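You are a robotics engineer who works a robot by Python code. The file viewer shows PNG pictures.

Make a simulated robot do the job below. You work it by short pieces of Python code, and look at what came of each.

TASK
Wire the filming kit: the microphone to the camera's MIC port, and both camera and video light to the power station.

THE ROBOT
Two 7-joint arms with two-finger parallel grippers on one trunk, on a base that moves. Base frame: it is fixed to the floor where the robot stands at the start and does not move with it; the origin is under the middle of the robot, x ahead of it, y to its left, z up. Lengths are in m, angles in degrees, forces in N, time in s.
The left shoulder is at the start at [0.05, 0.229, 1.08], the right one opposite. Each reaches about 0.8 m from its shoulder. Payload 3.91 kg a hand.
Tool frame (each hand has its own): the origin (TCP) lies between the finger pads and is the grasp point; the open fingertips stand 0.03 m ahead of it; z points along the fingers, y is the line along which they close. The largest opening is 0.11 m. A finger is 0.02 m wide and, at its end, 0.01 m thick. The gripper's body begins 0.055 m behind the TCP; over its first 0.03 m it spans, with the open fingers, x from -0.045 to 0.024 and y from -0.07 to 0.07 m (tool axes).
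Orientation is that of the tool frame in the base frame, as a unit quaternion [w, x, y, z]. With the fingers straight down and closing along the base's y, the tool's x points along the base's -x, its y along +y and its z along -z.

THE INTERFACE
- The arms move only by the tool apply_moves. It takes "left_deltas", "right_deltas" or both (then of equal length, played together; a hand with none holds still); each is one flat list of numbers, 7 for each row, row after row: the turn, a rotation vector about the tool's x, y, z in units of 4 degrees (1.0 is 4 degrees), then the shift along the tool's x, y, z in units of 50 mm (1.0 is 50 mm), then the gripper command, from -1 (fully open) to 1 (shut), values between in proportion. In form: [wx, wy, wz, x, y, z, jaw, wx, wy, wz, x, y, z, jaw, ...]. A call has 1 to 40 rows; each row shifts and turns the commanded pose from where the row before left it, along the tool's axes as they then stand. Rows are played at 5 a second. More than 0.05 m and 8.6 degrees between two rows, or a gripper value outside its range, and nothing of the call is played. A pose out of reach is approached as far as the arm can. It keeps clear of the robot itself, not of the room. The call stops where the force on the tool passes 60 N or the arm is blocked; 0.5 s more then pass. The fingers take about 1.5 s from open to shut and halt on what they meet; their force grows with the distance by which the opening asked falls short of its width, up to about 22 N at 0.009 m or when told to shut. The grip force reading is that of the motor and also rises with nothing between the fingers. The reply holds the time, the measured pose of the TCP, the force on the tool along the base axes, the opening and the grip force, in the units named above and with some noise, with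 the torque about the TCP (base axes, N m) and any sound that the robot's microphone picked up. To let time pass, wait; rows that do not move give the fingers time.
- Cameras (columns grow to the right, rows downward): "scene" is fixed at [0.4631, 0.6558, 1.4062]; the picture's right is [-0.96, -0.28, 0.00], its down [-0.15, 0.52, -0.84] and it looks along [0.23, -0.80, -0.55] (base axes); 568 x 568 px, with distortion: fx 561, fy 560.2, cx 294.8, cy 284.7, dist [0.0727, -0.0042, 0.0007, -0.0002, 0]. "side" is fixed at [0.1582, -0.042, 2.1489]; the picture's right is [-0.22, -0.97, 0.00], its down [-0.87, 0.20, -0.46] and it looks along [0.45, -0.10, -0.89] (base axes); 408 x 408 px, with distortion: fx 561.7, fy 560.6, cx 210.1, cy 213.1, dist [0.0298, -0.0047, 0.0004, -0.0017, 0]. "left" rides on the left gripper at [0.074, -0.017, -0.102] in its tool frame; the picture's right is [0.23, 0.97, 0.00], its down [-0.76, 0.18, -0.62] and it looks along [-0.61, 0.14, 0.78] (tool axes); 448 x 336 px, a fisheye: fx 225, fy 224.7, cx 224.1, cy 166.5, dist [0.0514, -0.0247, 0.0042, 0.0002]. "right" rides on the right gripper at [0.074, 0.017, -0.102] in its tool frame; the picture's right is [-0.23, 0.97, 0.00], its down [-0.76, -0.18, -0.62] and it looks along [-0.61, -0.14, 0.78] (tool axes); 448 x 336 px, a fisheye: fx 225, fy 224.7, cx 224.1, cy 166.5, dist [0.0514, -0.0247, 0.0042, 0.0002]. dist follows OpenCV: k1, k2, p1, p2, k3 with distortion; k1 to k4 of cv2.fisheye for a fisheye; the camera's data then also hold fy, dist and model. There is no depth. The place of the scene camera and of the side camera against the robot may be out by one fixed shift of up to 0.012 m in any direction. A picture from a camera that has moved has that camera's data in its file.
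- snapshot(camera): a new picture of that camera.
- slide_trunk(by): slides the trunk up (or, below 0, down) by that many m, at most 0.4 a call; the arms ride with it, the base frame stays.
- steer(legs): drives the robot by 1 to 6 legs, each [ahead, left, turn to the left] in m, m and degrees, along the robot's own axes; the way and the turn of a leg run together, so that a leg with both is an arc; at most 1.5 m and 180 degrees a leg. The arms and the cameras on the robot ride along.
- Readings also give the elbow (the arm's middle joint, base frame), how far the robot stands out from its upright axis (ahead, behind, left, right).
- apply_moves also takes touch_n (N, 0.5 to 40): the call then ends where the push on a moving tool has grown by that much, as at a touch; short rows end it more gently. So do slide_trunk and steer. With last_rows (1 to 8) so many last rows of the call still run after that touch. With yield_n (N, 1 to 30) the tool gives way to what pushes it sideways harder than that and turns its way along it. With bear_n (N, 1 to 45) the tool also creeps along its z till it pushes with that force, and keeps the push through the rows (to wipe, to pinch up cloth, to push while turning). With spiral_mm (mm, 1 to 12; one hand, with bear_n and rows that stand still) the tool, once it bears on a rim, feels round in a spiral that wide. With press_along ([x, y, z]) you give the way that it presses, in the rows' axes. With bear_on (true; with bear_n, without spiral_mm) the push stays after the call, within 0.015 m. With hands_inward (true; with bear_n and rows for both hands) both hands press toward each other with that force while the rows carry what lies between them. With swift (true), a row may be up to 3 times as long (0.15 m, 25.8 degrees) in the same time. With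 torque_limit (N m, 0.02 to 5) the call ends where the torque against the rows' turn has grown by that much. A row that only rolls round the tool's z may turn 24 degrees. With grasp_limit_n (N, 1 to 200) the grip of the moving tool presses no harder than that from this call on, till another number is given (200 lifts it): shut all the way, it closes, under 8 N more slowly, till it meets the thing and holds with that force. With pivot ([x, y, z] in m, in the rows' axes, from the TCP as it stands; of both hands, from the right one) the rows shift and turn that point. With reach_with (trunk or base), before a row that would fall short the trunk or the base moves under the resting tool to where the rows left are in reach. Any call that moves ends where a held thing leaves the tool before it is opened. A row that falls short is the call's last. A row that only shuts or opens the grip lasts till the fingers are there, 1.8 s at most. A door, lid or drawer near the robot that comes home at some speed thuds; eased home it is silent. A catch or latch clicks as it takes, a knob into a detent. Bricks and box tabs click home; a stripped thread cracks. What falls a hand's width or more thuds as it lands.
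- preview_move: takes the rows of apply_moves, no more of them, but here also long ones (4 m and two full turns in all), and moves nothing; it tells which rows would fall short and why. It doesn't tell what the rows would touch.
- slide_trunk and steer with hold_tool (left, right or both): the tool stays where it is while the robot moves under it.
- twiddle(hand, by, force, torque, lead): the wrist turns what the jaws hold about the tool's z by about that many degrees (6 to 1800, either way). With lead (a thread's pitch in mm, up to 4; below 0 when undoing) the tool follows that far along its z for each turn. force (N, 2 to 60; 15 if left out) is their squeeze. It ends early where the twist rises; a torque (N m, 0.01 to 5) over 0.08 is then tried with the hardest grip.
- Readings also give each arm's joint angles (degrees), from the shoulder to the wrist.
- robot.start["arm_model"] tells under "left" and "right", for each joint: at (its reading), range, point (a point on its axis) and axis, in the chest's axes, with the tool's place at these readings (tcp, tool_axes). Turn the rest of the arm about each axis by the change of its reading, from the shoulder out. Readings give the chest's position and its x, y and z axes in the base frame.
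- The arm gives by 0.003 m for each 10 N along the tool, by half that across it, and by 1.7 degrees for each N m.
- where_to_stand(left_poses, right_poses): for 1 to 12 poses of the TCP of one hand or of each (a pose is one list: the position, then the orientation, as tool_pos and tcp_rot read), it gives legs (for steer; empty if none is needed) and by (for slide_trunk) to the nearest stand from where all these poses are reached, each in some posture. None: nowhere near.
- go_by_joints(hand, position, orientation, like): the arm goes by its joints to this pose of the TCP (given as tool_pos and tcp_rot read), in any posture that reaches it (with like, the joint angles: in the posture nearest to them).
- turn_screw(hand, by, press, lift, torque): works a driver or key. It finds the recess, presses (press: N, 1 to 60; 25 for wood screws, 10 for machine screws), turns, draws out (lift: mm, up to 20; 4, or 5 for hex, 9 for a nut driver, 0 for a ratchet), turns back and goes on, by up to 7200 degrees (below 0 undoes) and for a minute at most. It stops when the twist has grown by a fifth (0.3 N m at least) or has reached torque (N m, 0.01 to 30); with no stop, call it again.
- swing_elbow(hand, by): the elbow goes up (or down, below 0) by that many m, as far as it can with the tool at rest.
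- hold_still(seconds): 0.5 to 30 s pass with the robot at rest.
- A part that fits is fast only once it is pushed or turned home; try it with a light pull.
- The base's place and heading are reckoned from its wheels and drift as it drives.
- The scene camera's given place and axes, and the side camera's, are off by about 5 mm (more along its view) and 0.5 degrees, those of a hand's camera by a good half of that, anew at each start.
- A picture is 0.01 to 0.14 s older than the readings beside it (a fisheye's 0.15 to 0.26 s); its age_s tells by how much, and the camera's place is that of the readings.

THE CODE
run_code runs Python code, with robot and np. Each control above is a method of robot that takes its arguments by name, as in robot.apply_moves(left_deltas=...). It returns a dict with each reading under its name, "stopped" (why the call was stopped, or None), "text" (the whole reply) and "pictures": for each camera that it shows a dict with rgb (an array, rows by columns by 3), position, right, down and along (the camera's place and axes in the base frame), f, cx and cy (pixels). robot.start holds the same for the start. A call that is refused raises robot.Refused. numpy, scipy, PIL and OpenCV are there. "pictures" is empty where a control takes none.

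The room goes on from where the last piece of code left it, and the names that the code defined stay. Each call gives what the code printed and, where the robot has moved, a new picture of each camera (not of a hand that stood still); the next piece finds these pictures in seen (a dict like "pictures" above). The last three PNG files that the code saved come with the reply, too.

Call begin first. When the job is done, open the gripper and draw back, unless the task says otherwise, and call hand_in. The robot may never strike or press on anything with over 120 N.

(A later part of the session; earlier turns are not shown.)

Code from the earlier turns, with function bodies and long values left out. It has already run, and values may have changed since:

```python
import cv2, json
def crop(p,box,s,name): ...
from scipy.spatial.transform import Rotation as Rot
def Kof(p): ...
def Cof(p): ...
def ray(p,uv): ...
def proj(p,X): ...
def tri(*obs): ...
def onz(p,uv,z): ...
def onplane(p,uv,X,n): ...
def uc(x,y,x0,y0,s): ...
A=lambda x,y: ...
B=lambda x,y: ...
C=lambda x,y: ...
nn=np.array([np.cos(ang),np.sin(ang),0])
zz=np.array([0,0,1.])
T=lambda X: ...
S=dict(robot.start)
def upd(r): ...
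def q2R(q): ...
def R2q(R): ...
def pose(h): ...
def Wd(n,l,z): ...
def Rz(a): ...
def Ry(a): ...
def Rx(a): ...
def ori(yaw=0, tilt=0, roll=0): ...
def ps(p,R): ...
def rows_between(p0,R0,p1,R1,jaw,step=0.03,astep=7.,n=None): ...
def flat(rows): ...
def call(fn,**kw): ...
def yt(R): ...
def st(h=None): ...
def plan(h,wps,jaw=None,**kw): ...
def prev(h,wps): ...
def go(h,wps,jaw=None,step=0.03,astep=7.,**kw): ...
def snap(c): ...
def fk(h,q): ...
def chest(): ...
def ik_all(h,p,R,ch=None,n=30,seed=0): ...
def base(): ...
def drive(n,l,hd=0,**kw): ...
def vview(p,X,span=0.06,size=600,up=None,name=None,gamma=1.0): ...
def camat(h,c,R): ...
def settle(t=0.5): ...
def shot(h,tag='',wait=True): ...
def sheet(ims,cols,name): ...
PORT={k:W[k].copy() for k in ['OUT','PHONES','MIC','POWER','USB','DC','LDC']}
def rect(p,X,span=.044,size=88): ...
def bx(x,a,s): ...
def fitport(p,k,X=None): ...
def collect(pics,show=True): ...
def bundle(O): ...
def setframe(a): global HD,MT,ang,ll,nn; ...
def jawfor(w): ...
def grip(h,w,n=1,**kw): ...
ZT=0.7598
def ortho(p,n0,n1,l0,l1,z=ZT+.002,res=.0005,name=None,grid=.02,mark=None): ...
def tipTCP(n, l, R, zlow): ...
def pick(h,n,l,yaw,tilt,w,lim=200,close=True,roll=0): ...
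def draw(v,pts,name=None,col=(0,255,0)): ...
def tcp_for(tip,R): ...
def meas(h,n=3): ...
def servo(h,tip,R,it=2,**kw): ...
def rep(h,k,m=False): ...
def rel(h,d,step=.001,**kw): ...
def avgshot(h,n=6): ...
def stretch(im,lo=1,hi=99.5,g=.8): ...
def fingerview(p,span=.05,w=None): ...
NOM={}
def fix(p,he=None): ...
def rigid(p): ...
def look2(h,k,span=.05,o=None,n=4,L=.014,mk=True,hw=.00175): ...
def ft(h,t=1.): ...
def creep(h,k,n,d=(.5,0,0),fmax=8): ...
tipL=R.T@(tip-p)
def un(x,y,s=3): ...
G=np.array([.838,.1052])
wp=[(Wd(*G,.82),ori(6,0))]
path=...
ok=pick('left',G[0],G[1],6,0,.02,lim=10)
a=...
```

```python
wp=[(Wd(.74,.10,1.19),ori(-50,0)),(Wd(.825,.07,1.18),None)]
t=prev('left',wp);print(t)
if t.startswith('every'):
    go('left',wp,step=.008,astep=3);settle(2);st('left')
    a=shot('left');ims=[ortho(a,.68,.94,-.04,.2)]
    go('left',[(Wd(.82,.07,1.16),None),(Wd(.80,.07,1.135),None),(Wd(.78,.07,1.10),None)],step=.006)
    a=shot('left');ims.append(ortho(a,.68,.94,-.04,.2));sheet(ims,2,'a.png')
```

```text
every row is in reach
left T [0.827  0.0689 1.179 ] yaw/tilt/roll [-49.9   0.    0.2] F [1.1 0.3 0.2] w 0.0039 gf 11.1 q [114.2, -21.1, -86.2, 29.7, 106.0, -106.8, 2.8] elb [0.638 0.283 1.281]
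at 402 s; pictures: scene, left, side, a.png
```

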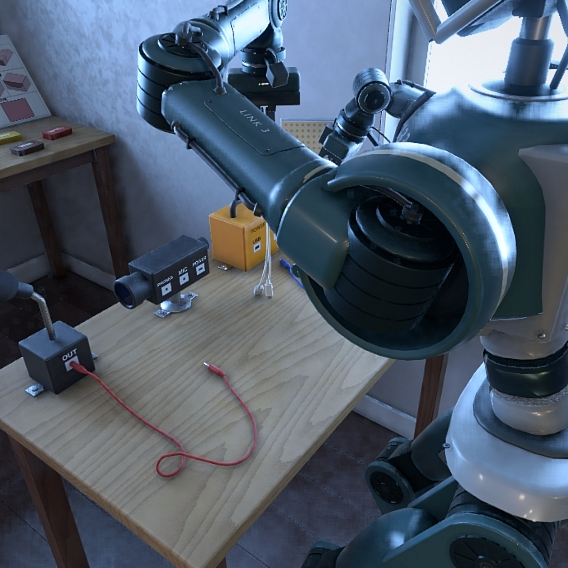

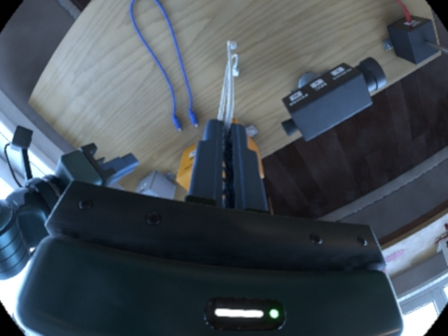

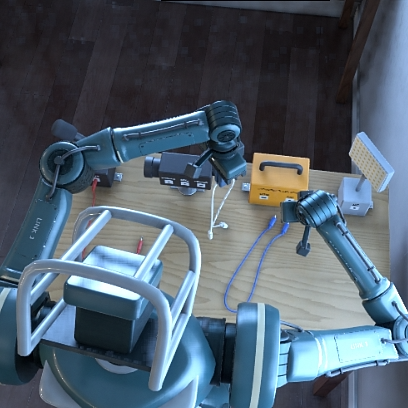

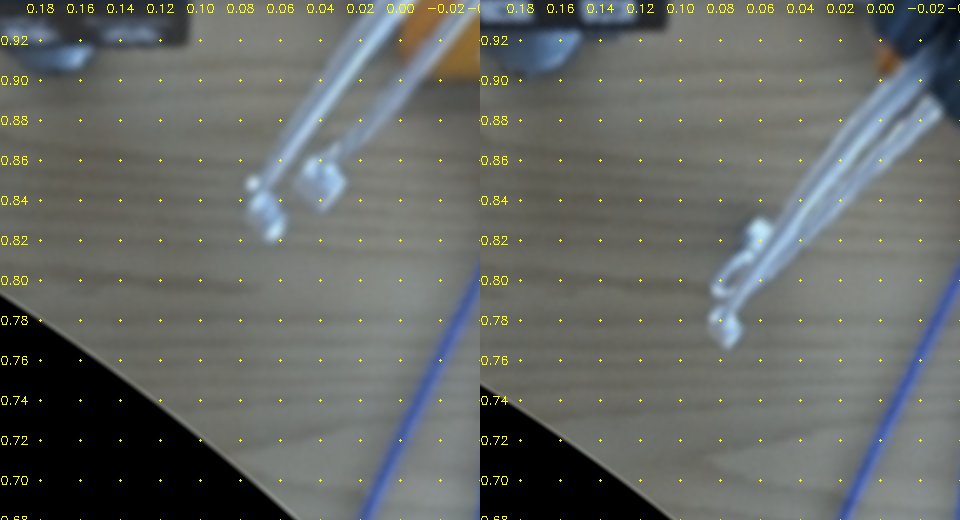

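```python
go('left',[(Wd(.785,.12,1.10),ori(-65,0)),(Wd(.765,.13,1.07),None),(Wd(.71,.13,1.04),None)],step=.006,astep=3)
a=avgshot('left');ortho(a,.66,.90,-.02,.22,res=.0003,name='a.png');
s_=snap('scene');crop(s_,(200,240,340,360),6,'b.png')
```

```text
Traceback (most recent call last):
  File "code61", line 3, in <module>
    a=avgshot('left');ortho(a,.66,.90,-.02,.22,res=.0003,name='a.png');
                      ~~~~~^^^^^^^^^^^^^^^^^^^^^^^^^^^^^^^^^^^^^^^^^^^
  File "code23", line 17, in ortho
    if name: Image.fromarray(im).save(name)
             ~~~~~~~~~~~~~~~^^^^
TypeError: Cannot handle this data type: (1, 1, 3), <f4
at 412 s; pictures: scene, left, side
```

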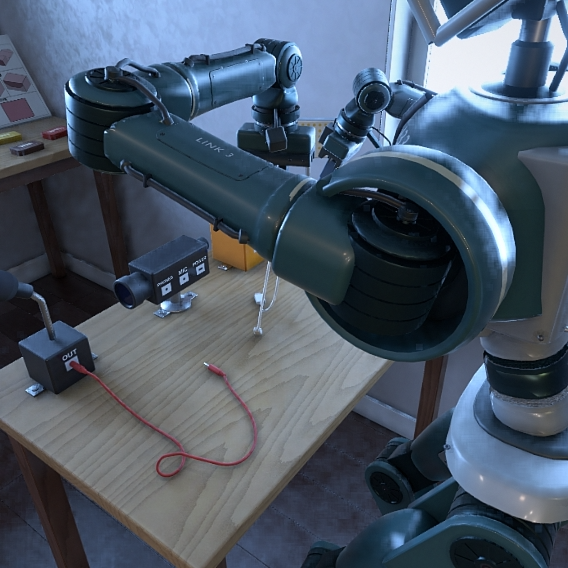

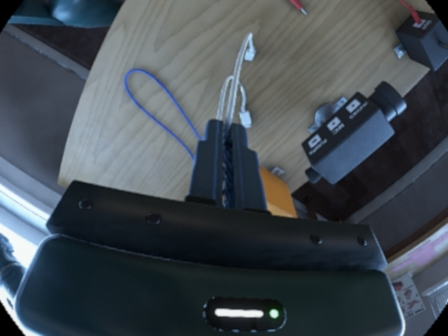

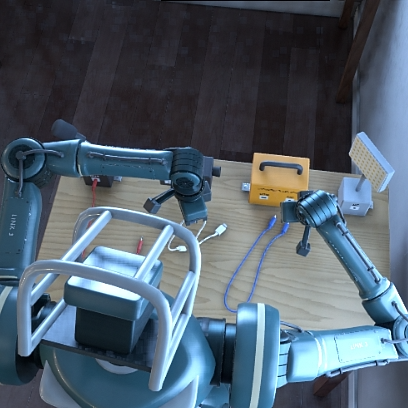

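```python
_ortho=ortho
def ortho(p,*a,name=None,**k):
    p=dict(p);p['rgb']=np.clip(p['rgb'],0,255).astype(np.uint8);return _ortho(p,*a,name=name,**k)
ortho(a,.66,.90,-.02,.22,res=.0003,name='a.png');
s_=snap('scene');crop(s_,(200,240,340,360),6,'b.png')
```

```text
at 412 s; pictures: a.png, b.png
```

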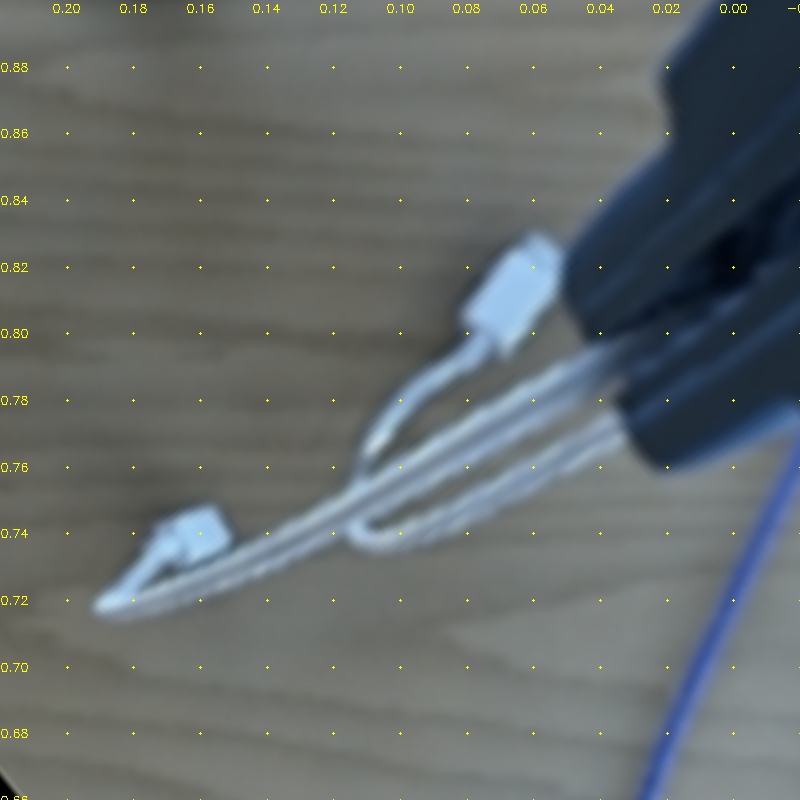

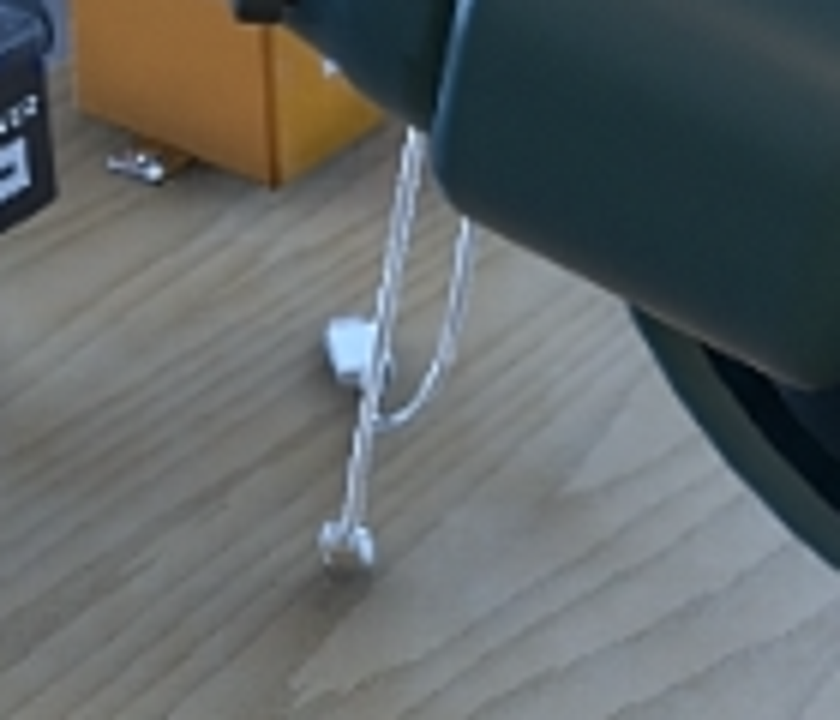

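```python
wp=[(Wd(.675,.14,1.015),ori(-70,0)),(Wd(.635,.14,.975),ori(-75,0))]
wp2=[(Wd(.60,.13,.90),ori(-85,0)),(Wd(.575,.13,.80),ori(-90,0))]
t=prev('left',wp+wp2);print(t)
go('left',wp,step=.006,astep=3);st('left')
a=avgshot('left');ortho(a,.60,.86,0,.26,res=.0003,name='a.png');
s_=snap('scene');crop(s_,(200,260,340,380),6,'b.png')
```

```text
every row is in reach
left T [0.6351 0.1394 0.973 ] yaw/tilt/roll [-74.7   0.4   0.3] F [-0.6  0.3  0.7] w 0.0037 gf 10.7 q [98.1, 7.4, -95.9, 113.3, 95.2, -82.2, 29.2] elb [0.688 0.434 1.201]
at 416 s; pictures: scene, left, side, a.png, b.png
```

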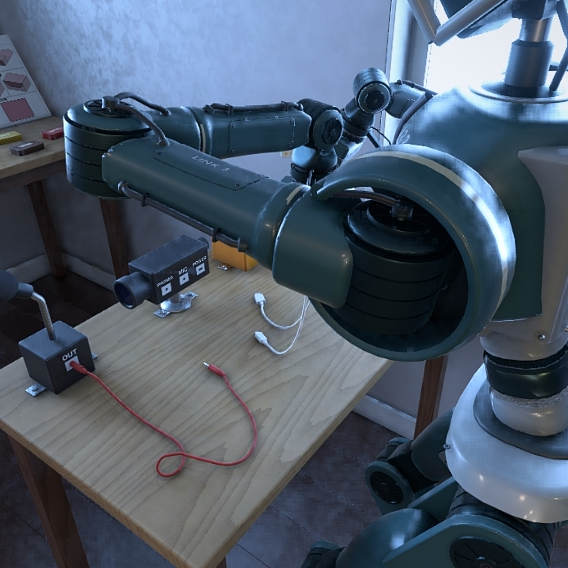

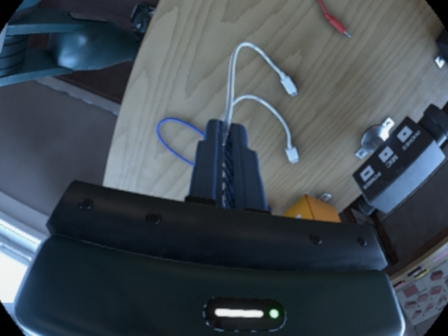

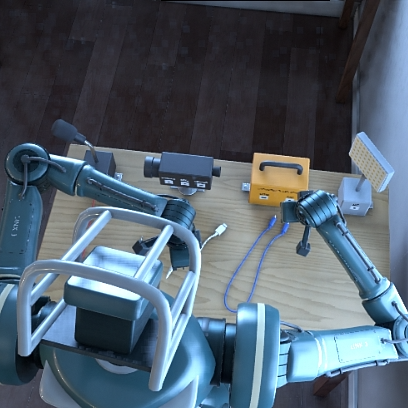

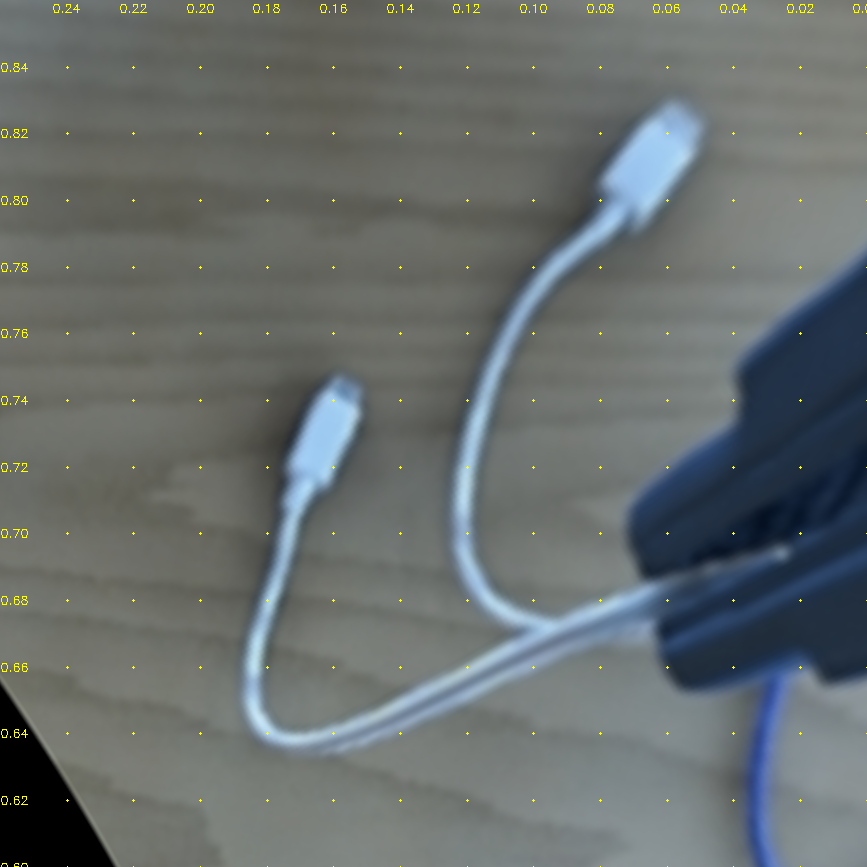

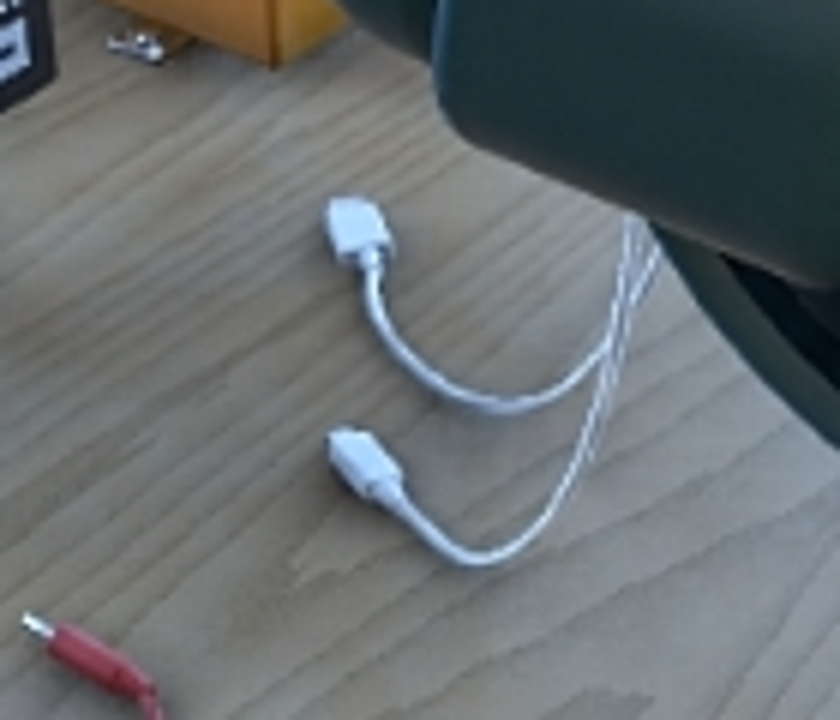

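```python
wp=[(Wd(.60,.15,.935),ori(-90,0)),(Wd(.575,.18,.875),ori(-115,0)),(Wd(.57,.245,.797),ori(-150,0))]
t=prev('left',wp);print(t)
go('left',wp,step=.006,astep=3,touch_n=4);st('left')
grip('left',.02);p,R=pose('left');go('left',[(p+Wd(.005,0,.06),None),(Wd(.68,.22,.92),ori(0,0))],step=.02);grip('left',.11);st('left')
a=shot('left');ortho(a,.5,.92,-.04,.5,name='a.png');
```

```text
every row is in reach
left T [0.5705 0.2464 0.7977] yaw/tilt/roll [-150.    -0.2   -0.2] F [0.2 0.3 0.5] w 0.0034 gf 11.1 q [86.7, 16.5, -126.8, 127.9, 62.1, -63.5, -32.0] elb [0.678 0.488 1.129]
left T [0.6798 0.2188 0.9213] yaw/tilt/roll [ 0.5 -0.3 -0.1] F [0.4 0.1 0.3] w 0.1093 gf 0.0 q [94.7, 22.0, -104.6, 115.5, 88.8, -76.3, 92.3] elb [0.667 0.512 1.183]
at 434 s; pictures: scene, left, side, a.png
```

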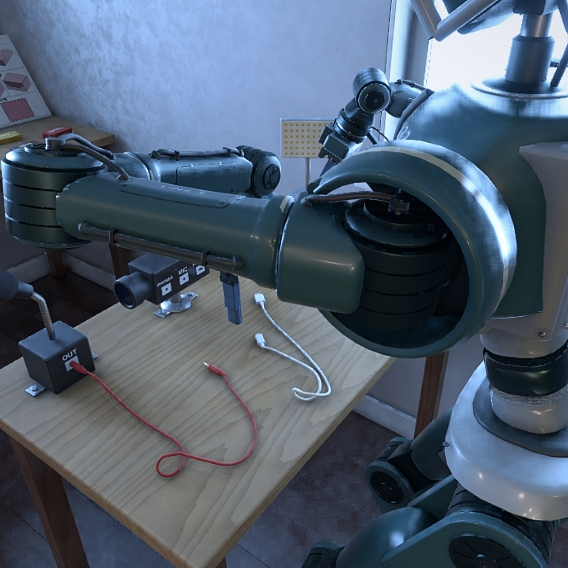

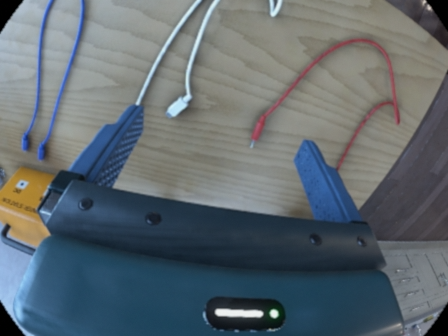

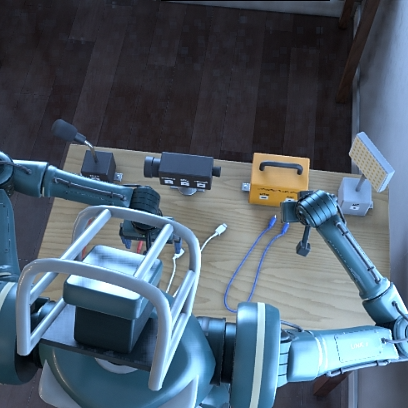

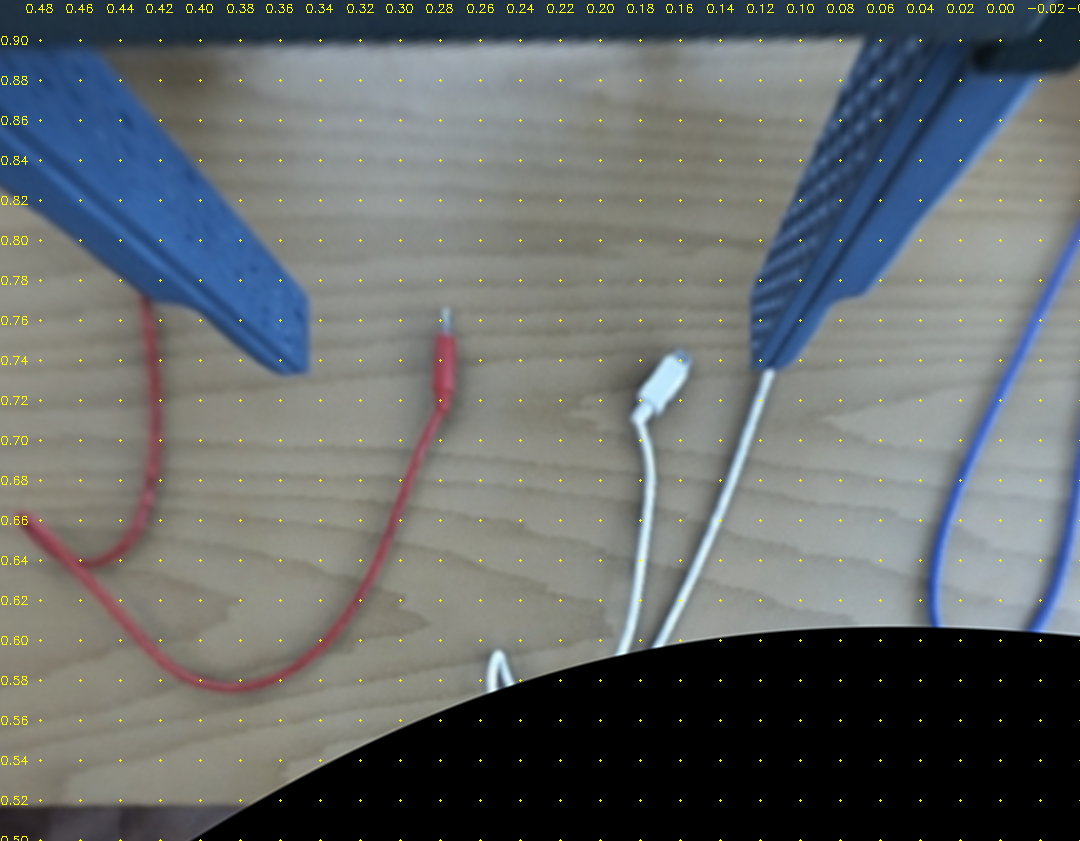

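```python
go('left',[(Wd(.755,.275,.82),ori(0,0))]);a=shot('left')
ortho(a,.68,.79,.235,.325,z=ZT+.005,res=.00015,name='a.png',grid=.01);
```

```text
at 436 s; pictures: scene, left, side, a.png
```

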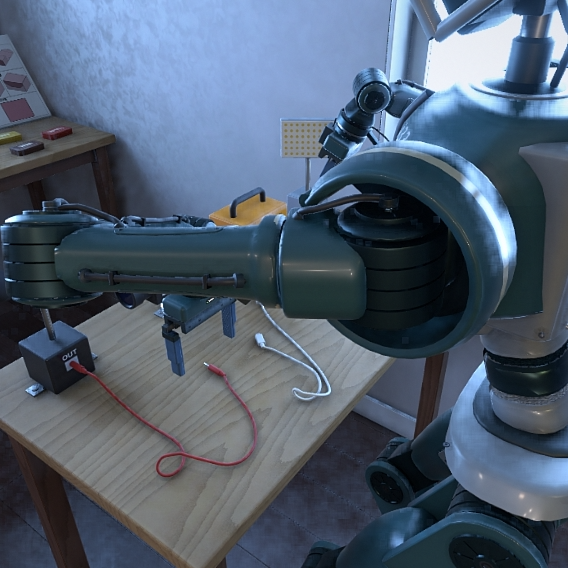

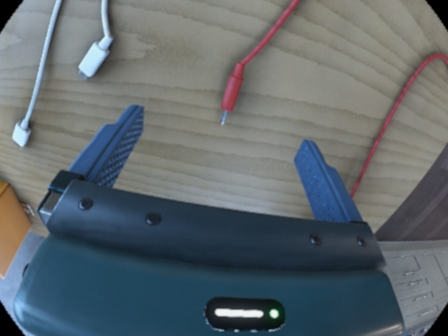

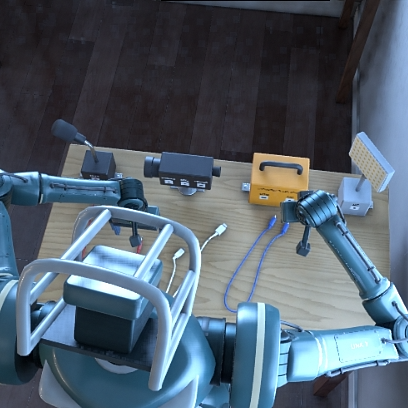

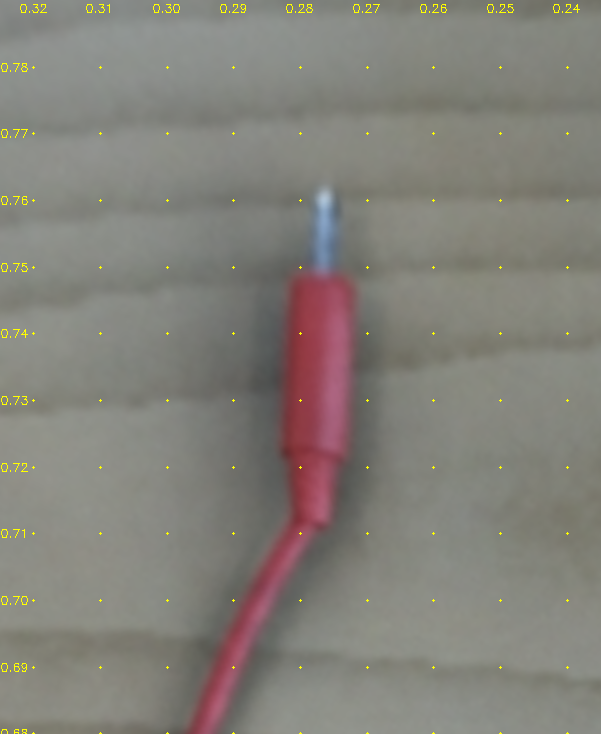

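```python
def campose_tcp(p):
    # independent TCP estimate from the picture's camera pose
    Rc=Cof(p)@NOM[p['hand']][1].T;return np.array(p['position'])-p['R']@NOM[p['hand']][0]
def approach(h,tip,R,offs=((-28,0,0),(-23,0,0),(-18,0,0),(-13,0,0),(-8,0,0)),pics=None):
    # open-loop chain with averaged reading error; ends with the tip at tip+offs[-1]
    offs=np.array(offs,float)/1000
    go(h,[(tip+Wd(*offs[0])-R@tipL,R)],step=.012,astep=4,touch_n=4);settle()
    E=[];ER=[]
    for i,o in enumerate(offs):
        if i: rel(h,(o-offs[i-1])*1000,step=.003);settle()
        s=shot(h,'app',wait=False);p,Rm=pose(h);nom=tip+Wd(*o)-R@tipL
        s['off']=o
        if pics is not None: pics.append(s)
        E+=[p-nom,campose_tcp(s)-nom];ER.append(Rot.from_matrix(Rm@R.T).as_rotvec())
    e=np.mean(E,0);er=np.mean(ER,0);print('mean err mm',(T(e)*1000).round(2),'sd',(np.std(E,0)*1000).round(2),'rot',np.degrees(T(er)).round(2))
    p,Rm=pose(h);go(h,[(p-e,Rot.from_rotvec(-er).as_matrix()@Rm)])
    if pics is not None:
        for s in pics: s['tcp']=tip+Wd(*s['off'])-R@tipL+e;s['R']=Rot.from_rotvec(er).as_matrix()@R;s['wt']=1.
    return e
AX=Rz(-2.2)@nn;front=Wd(.7478,.2768,ZT+.005);c=T(front-AX*.014)
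ok=pick('left',c[0],c[1],-2.2,0,.024,lim=14)
tipL=np.array([-.028,0,.0253]);axL=np.array([-1.,0,0])
if ok:
    p,R=pose('left');r=go('left',[(p+[0,0,.02],None),(Wd(.78,.23,.855),ori(0,0))],step=.008)
    if not r['stopped']:
        PP=[];approach('left',PORT['MIC'],ori(0,0),offs=((-28,-4,0),(-23,-4,0),(-18,-4,0),(-13,-4,0),(-8,-4,0)),pics=PP);st('left')
        ims=[]
        for s in PP:
            im,U,V,uv=rect(fix(s),PORT['MIC'],span=.03,size=300);im=stretch(im).copy();cv2.drawMarker(im,(150,150),(0,255,0),0,8);ims.append(im)
        sheet(ims,5,'a.png')
        s=PP[-1];v=vview(fix(s),s['tcp']+s['R']@[-.005,0,.025],.06,700);v['rgb']=stretch(v['rgb'])
        draw(v,[s['tcp']+s['R']@(tipL-axL*d+[0,y,0]) for d,ys in[(0,[-.00175,.00175]),(.014,[-.005,.005]),(.04,[-.005,0,.005]),(.05,[0])] for y in ys],'b.png')
```

```text
STOPPED: stopped in row 15 (left hand): the force on the tool changed by as much as was asked; the commanded pose now lies on the row's line, as far along as the tool got
low corner over table mm 1.2 xy err [0.8 0.1 1.2]
left T [0.7347 0.2777 0.791 ] yaw/tilt/roll [-2.3 -0.2 -0.2] F [-0.4 -0.1  0.8] w 0.0092 gf 13.6 q [83.1, 26.4, -114.8, 101.2, 77.7, -64.2, 75.4] elb [0.662 0.537 1.114]
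mean err mm [ 2.54 -0.2   0.86] sd [0.91 0.55 0.51] rot [-0.58  0.01  0.3 ]
left T [0.8635 0.1735 0.8585] yaw/tilt/roll [-0.2  0.2  0.4] F [ 0.9  0.4 -0.5] w 0.0092 gf 13.9 q [84.4, 1.6, -104.1, 59.3, 92.2, -75.0, 56.6] elb [0.686 0.403 1.123]
at 458 s; pictures: scene, left, side, a.png, b.png
```

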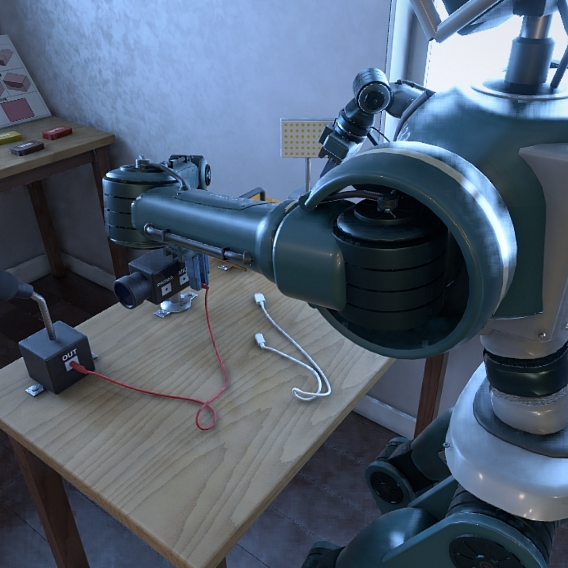

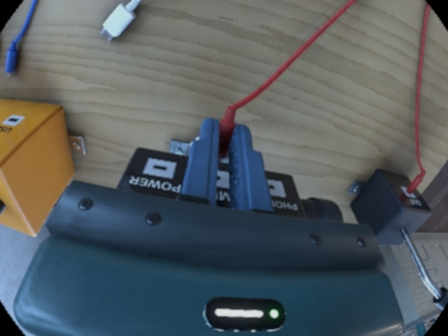

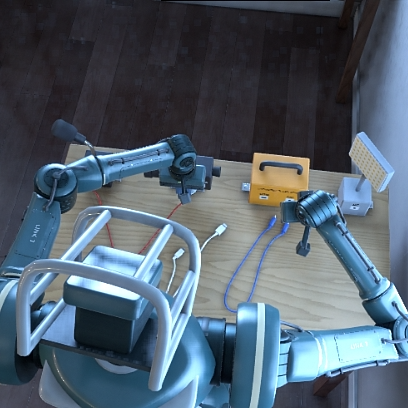

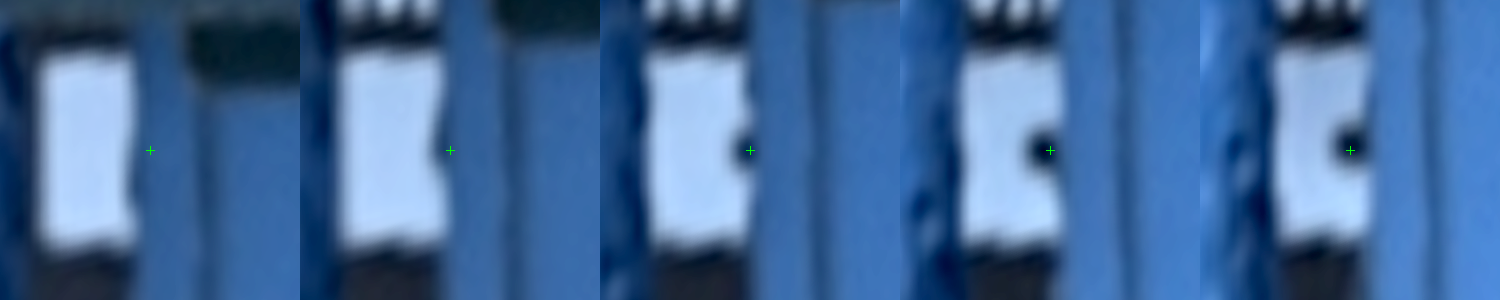

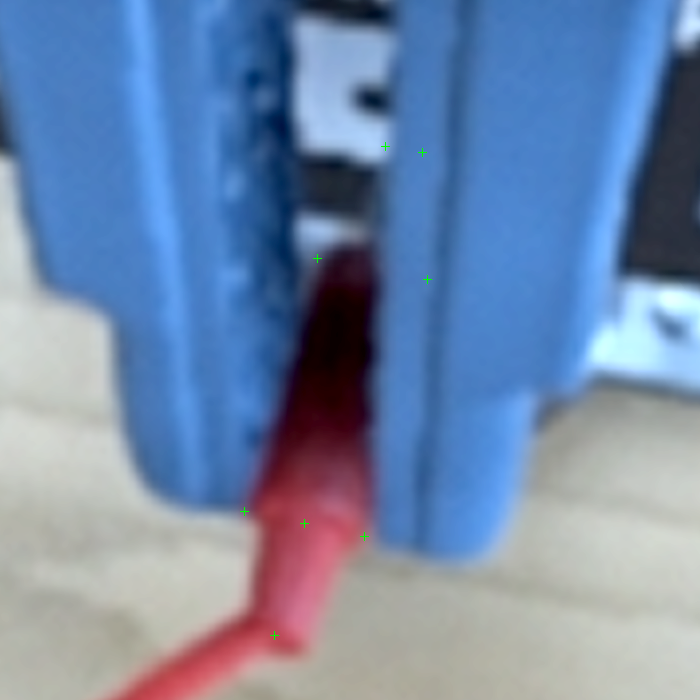

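```python
rel('left',(4.5,4.6,.2),step=.002);print(ft('left'))
creep('left','MIC',6,d=(1.2,0,0),fmax=3)
```

```text
(array([ 0.7164, -0.4762, -0.3   ]), array([ 0.  ,  0.  , -0.02]))
0 [-3.5  2.1 -0.4] F [-0.2  0.5  0. ] Q [-0.03 -0.01  0.02] 0.0092 []
1 [-0.7  2.1  0.1] F [-0.6 -0.2 -0.4] Q [ 0.01 -0.02  0.  ] 0.0092 []
2 [-0.6  0.4  1.3] F [-0.1 -0.4 -0.2] Q [ 0.01  0.   -0.02] 0.0092 []
3 [ 0.7  1.6 -0.1] F [-0.3  0.1  0.2] Q [ 0.04 -0.02  0.01] 0.0092 []
4 [1.  1.1 0.5] F [-2.  -1.3  0.3] Q [-0.02  0.   -0.06] 0.0092 []
5 [2.7 0.1 0. ] F [-2.  -2.4 -0.5] Q [-0.05  0.05 -0.05] 0.0092 []
at 470 s; pictures: scene, left, side
```

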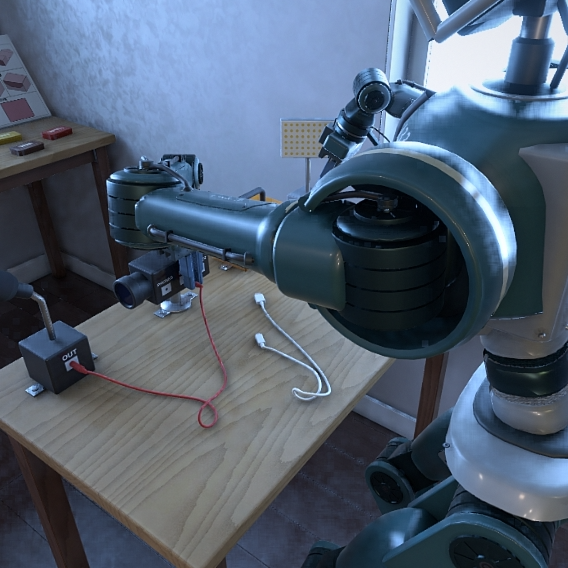

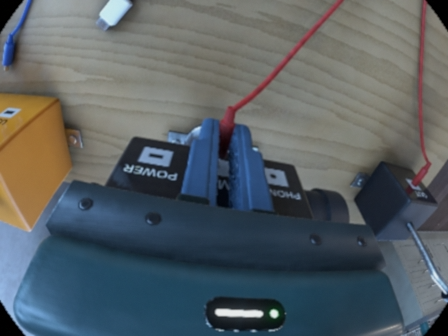

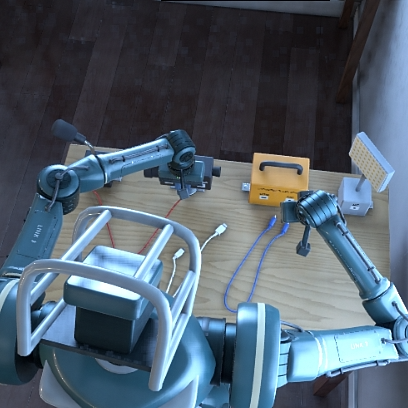

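```python
def push(h,k,n,dn=1.0,fmax=8,dmax=99,gain=.22):
    F=T(np.array(S[h+'_wrist_force']))
    for i in range(n):
        c=np.where(abs(F)>.7,F,0)*gain;c=np.clip(c,-.7,.7)
        r=rel(h,(dn,c[1],c[2]),step=.003);snd=[ln for ln in r['text'].split('\n') if 'heard' in ln]
        r2=settle(1.);snd+=[ln for ln in r2['text'].split('\n') if 'heard' in ln]
        F=T(np.array(S[h+'_wrist_force']));Q=T(np.array(S[h+'_torque']));p,R=pose(h);d=T(p+R@tipL-PORT[k])*1000
        print(i,d.round(1),'F',F.round(1),'Q',Q.round(2),S[h+'_grip_width'],snd)
        if -F[0]>fmax or max(abs(F[1:]))>5 or r['stopped'] or d[0]>dmax: break
    return d,F
push('left','MIC',8,dn=1.,fmax=6.5,dmax=7.5)
def handview(h,span=.06,hw=.005,L=.014,Lb=.026,name='a.png',pw=.00175):
    s=rigid(avgshot(h,3));v=vview(fix(s),s['tcp']+s['R']@(tipL-axL*.02),span,700);v['rgb']=stretch(v['rgb'])
    return draw(v,[s['tcp']+s['R']@(tipL-axL*d+[0,y,0]) for d,ys in[(0,[-pw,pw]),(L,[-hw,hw]),(L+Lb,[-hw,0,hw]),(L+Lb+.01,[0])] for y in ys],name)
handview('left');
```

```text
0 [2.7 0.1 0. ] F [-1.4 -1.8 -0.9] Q [-0.06  0.06 -0.05] 0.0092 []
1 [3.9 0.8 0.1] F [-3.5 -0.9  0.3] Q [-0.04  0.08 -0.09] 0.0092 []
2 [4.2 0.8 0.2] F [-4.4 -0.6  0.6] Q [ 0.03  0.1  -0.06] 0.0092 []
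3 [ 6.5  0.3 -0.3] F [-3.  -0.6 -0.2] Q [-0.02  0.07  0.  ] 0.0092 []
4 [ 7.6 -0.2 -1.2] F [-3.2 -0.4 -0.9] Q [-0.01  0.09 -0.01] 0.0092 []
at 477 s; pictures: scene, left, side, a.png
```

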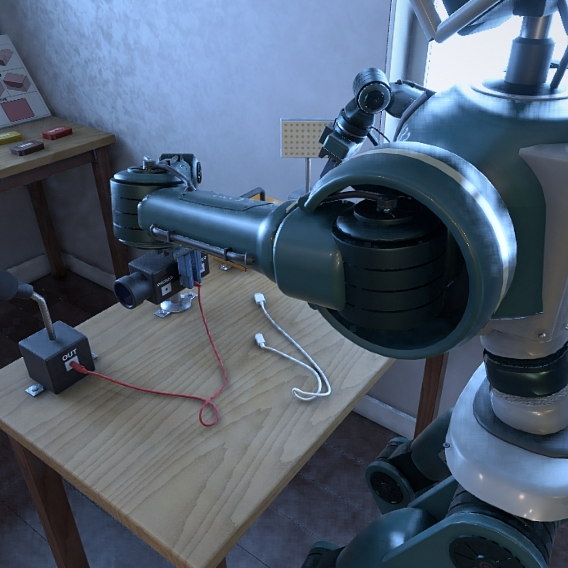

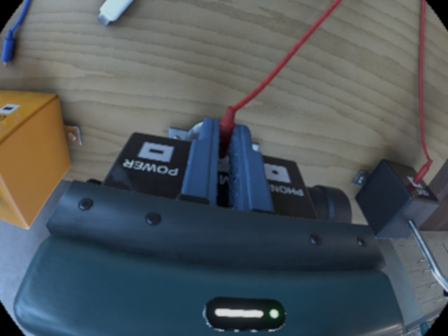

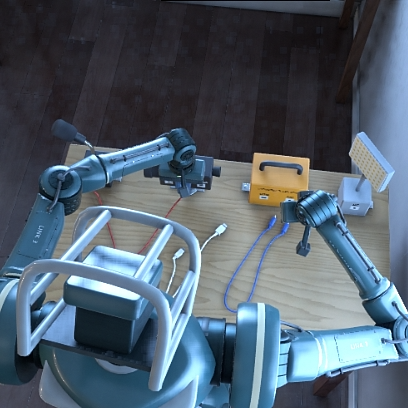

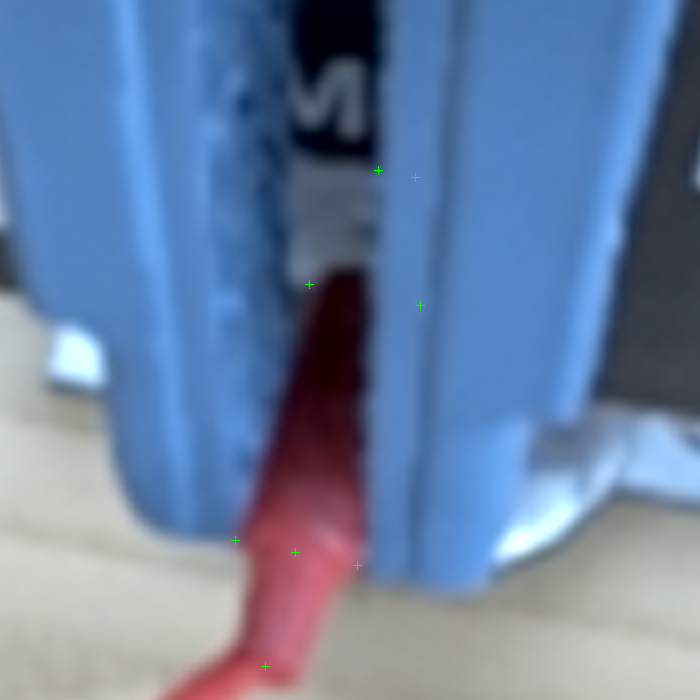

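```python
def regrip(h,w,dz=6,back=1.2):
    global tipL
    rel(h,(-back,0,0));grip(h,w);settle();rel(h,(0,0,-dz),step=.002);p,R=pose(h);tipL=tipL+R.T@np.array([0,0,dz/1000])
    grip(h,0,grasp_limit_n=200);print('after regrip',ft(h),S[h+'_grip_width'],S[h+'_gripper_force'])
regrip('left',.018)
push('left','MIC',12,dn=1.3,fmax=15)
handview('left');
```

```text
after regrip (array([-0.2804, -0.1068,  0.6   ]), array([ 0.0187,  0.0071, -0.02  ])) 0.0087 21.7
0 [ 7.1 -0.9  0.3] F [-2.7  0.4  1.2] Q [0.04 0.04 0.06] 0.0087 []
1 [ 7.4 -0.8  0.4] F [-3.9  0.3 -0.4] Q [0.04 0.01 0.04] 0.0087 []
2 [ 7.4  0.2 -0. ] F [-5.7  2.1  1. ] Q [0.03 0.08 0.06] 0.0087 []
3 [9.1 0.1 0.6] F [-8.   1.7  1.4] Q [0.06 0.14 0.02] 0.0087 []
4 [ 9.5 -0.   0.6] F [-8.1  0.9 -0.3] Q [0.03 0.19 0.03] 0.0087 []
5 [ 9.7 -0.6  0.6] F [-10.7   1.8   0.6] Q [0.04 0.19 0.06] 0.0087 []
6 [11.8 -0.8  0.3] F [-9.1  0.2 -0.5] Q [0.   0.19 0.  ] 0.0087 []
7 [14.3  0.   0.5] F [-9.3  0.2  0.6] Q [-0.01  0.2   0.03] 0.0087 ['heard: snap']
8 [14.  -0.6  0.7] F [-8.8  0.2 -1.3] Q [0.   0.18 0.02] 0.0087 []
9 [13.9 -0.6  0.5] F [-14.8   3.4   2.4] Q [0.06 0.19 0.08] 0.0087 []
10 [14.  -0.6  0.6] F [-15.9   1.3   0.3] Q [0.01 0.27 0.03] 0.0087 []
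at 498 s; pictures: scene, left, side, a.png
```

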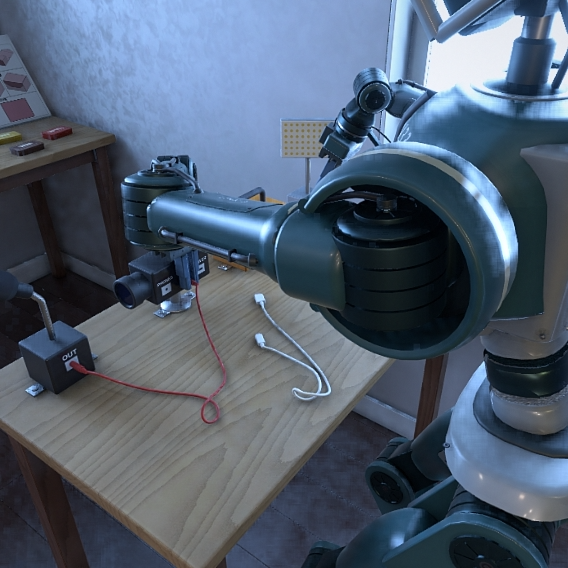

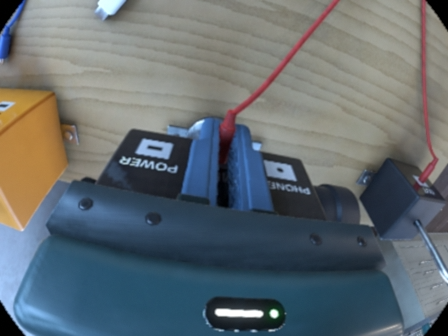

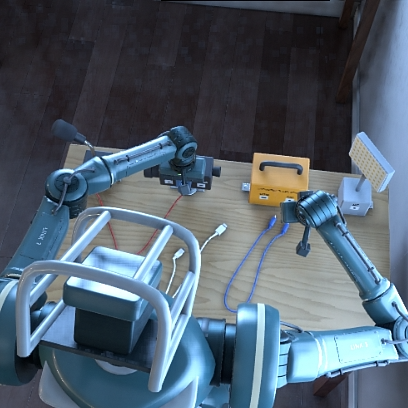

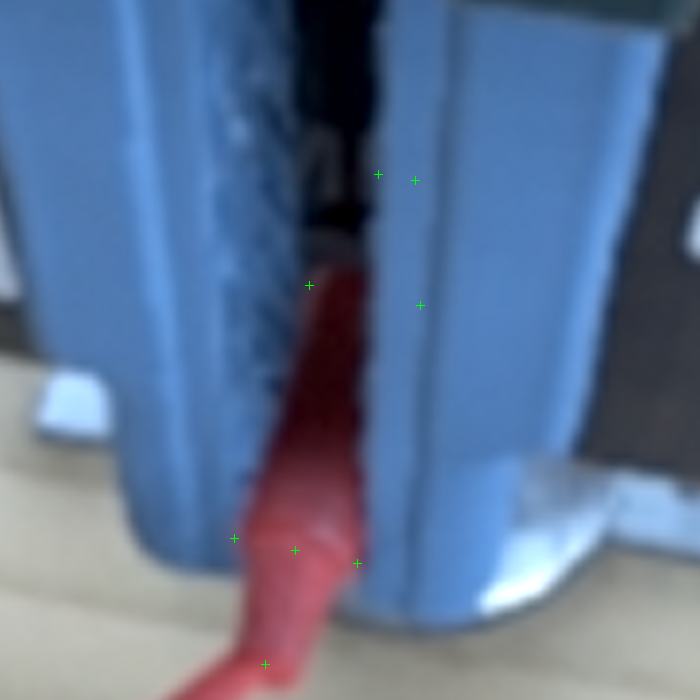

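```python
def finish(h,k,wopen,pull=1.5):
    for i in range(14):
        F=T(np.array(S[h+'_wrist_force']))
        d,F=push(h,k,1,dn=-1.5 if F[0]<-5 else -.7,fmax=99)
        if F[0]>pull: break
    push(h,k,2,dn=1.5,fmax=99);push(h,k,1,dn=-2.,fmax=99)
    grip(h,wopen);settle()
finish('left','MIC',.022)
p,R=pose('left');go('left',[(p+Wd(-.005,0,.04),R)],step=.01);grip('left',.11)
go('left',[(Wd(.82,.20,.90),ori(-35,20))])
def seatview(h,k,Lb=.026,span=.08):
    a=avgshot(h);v=vview(fix(a),PORT[k]-nn*.015,span,700,up=zz);v['rgb']=stretch(v['rgb']);return draw(v,[PORT[k]-nn*s for s in(0,Lb,Lb+.01)])
settle();sheet([seatview('left','MIC')],1,'a.png')
go('left',[(Wd(.745,.16,.82),ori(-35,0))]);a=shot('left')
ortho(a,.68,.78,.12,.21,z=ZT+.0035,res=.000125,name='b.png',grid=.01);
```

```text
0 [14.1 -0.7  0.7] F [-11.8   0.5  -0.2] Q [-0.01  0.21  0.05] 0.0087 []
0 [14.  -0.6  0.7] F [-8.5 -0.4 -1. ] Q [-0.04  0.21  0.  ] 0.0087 []
0 [14.  -0.6  0.7] F [-5.6 -1.7  0. ] Q [-0.08  0.15  0.  ] 0.0087 []
0 [13.9 -0.7  0.7] F [ 0.3 -3.8 -0.3] Q [-0.06  0.07 -0.04] 0.0087 []
0 [14.  -0.5  0.7] F [-1.5 -2.4 -0.4] Q [-0.04  0.09 -0.02] 0.0087 []
0 [14.  -0.6  0.8] F [ 0.5 -3.6 -1.6] Q [-0.06  0.07 -0.03] 0.0087 []
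0 [14.  -0.6  0.7] F [-0.3 -0.8  0. ] Q [-0.03  0.03 -0.03] 0.0087 []
0 [13.9 -0.7  0.8] F [ 3.5 -1.8  0.1] Q [-0.03 -0.03 -0.01] 0.0087 []
0 [14.  -0.6  0.8] F [ 0.  -0.4  0.4] Q [-0.01  0.01 -0.01] 0.0087 []
1 [13.9 -0.5  0.7] F [-4.4  1.   0.3] Q [0.   0.05 0.04] 0.0087 []
0 [14.  -0.6  0.7] F [0.4 0.8 0.2] Q [0.05 0.03 0.01] 0.0087 []
at 522 s; pictures: scene, left, side, a.png, b.png
```

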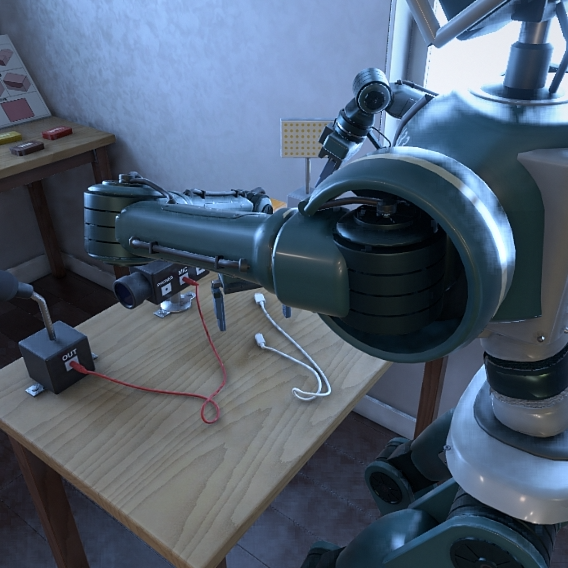

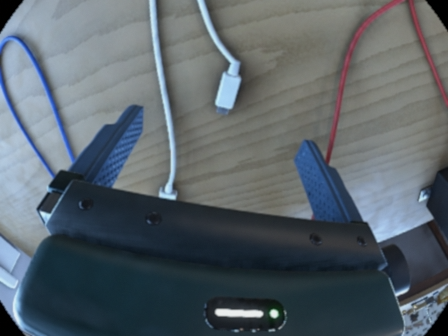

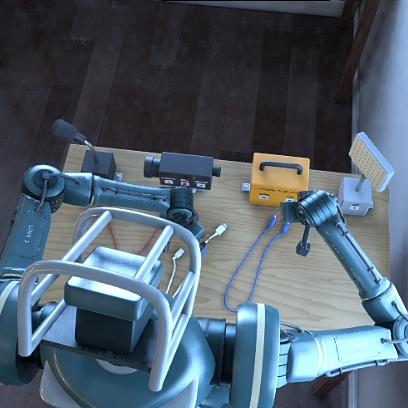

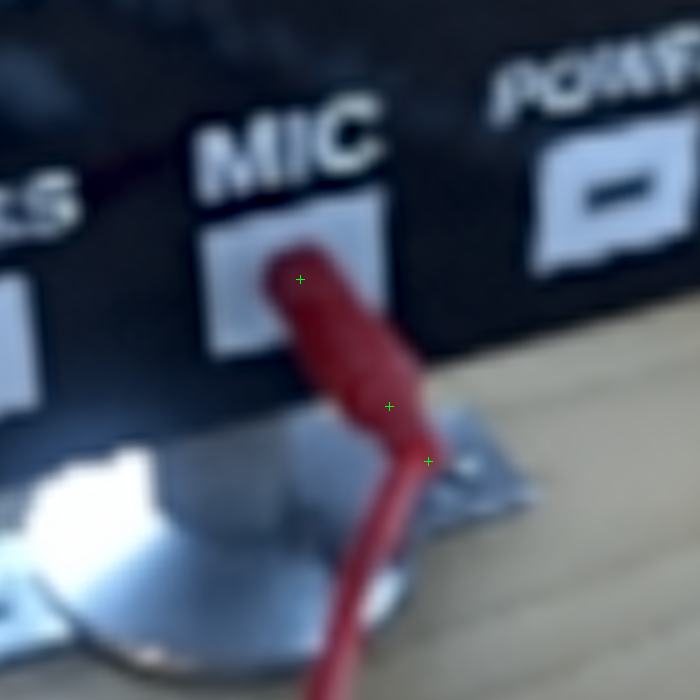

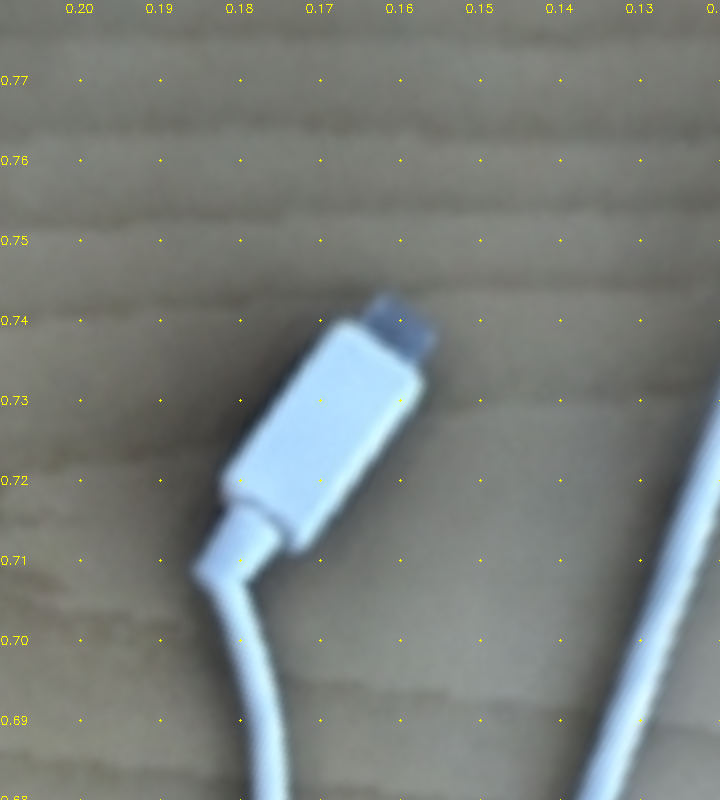

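```python
AX=Rz(-36.3)@nn;front=Wd(.7352,.1628,ZT+.0035);c=T(front-AX*.0135)
ok=pick('left',c[0],c[1],-36.3,0,.028,lim=14)
tipL=np.array([-.0207,0,.0265]);axL=np.array([-1.,0,0])
handview('left',hw=.0065,L=.0072,Lb=.0245,pw=.0042)
if ok:
    p,R=pose('left');r=go('left',[(p+[0,0,.02],None),(Wd(.78,.135,.858),ori(0,0))],step=.008,astep=4);st('left')
    handview('left',hw=.0065,L=.0072,Lb=.0245,pw=.0042,name='b.png')
    tp,Rv=camat('right',Wd(.76,-.09,.85),ori(95,50));print(T(tp))
    wp=[(Wd(.77,-.06,.93),ori(55,40)),(tp+[0,0,.04],Rv),(tp,Rv)];t=prev('right',wp);print(t)
```

```text
STOPPED: stopped in row 13 (left hand): the force on the tool changed by as much as was asked; the commanded pose now lies on the row's line, as far along as the tool got
low corner over table mm 0.7 xy err [0.6 1.1 0.7]
left T [0.7246 0.1721 0.7905] yaw/tilt/roll [-35.9  -0.4  -0.1] F [ 0.1  0.  -0.5] w 0.0122 gf 11.6 q [81.8, 8.3, -113.1, 91.2, 80.9, -66.3, 49.4] elb [0.681 0.442 1.106]
left T [0.7794 0.1344 0.8578] yaw/tilt/roll [-0.4 -0.1  0.1] F [1.  0.1 0.2] w 0.0122 gf 11.7 q [85.5, 2.4, -104.9, 78.3, 88.7, -74.5, 75.1] elb [0.69  0.407 1.127]
[0.766  0.0367 0.8411]
every row is in reach
at 533 s; pictures: scene, left, side, a.png, b.png
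```

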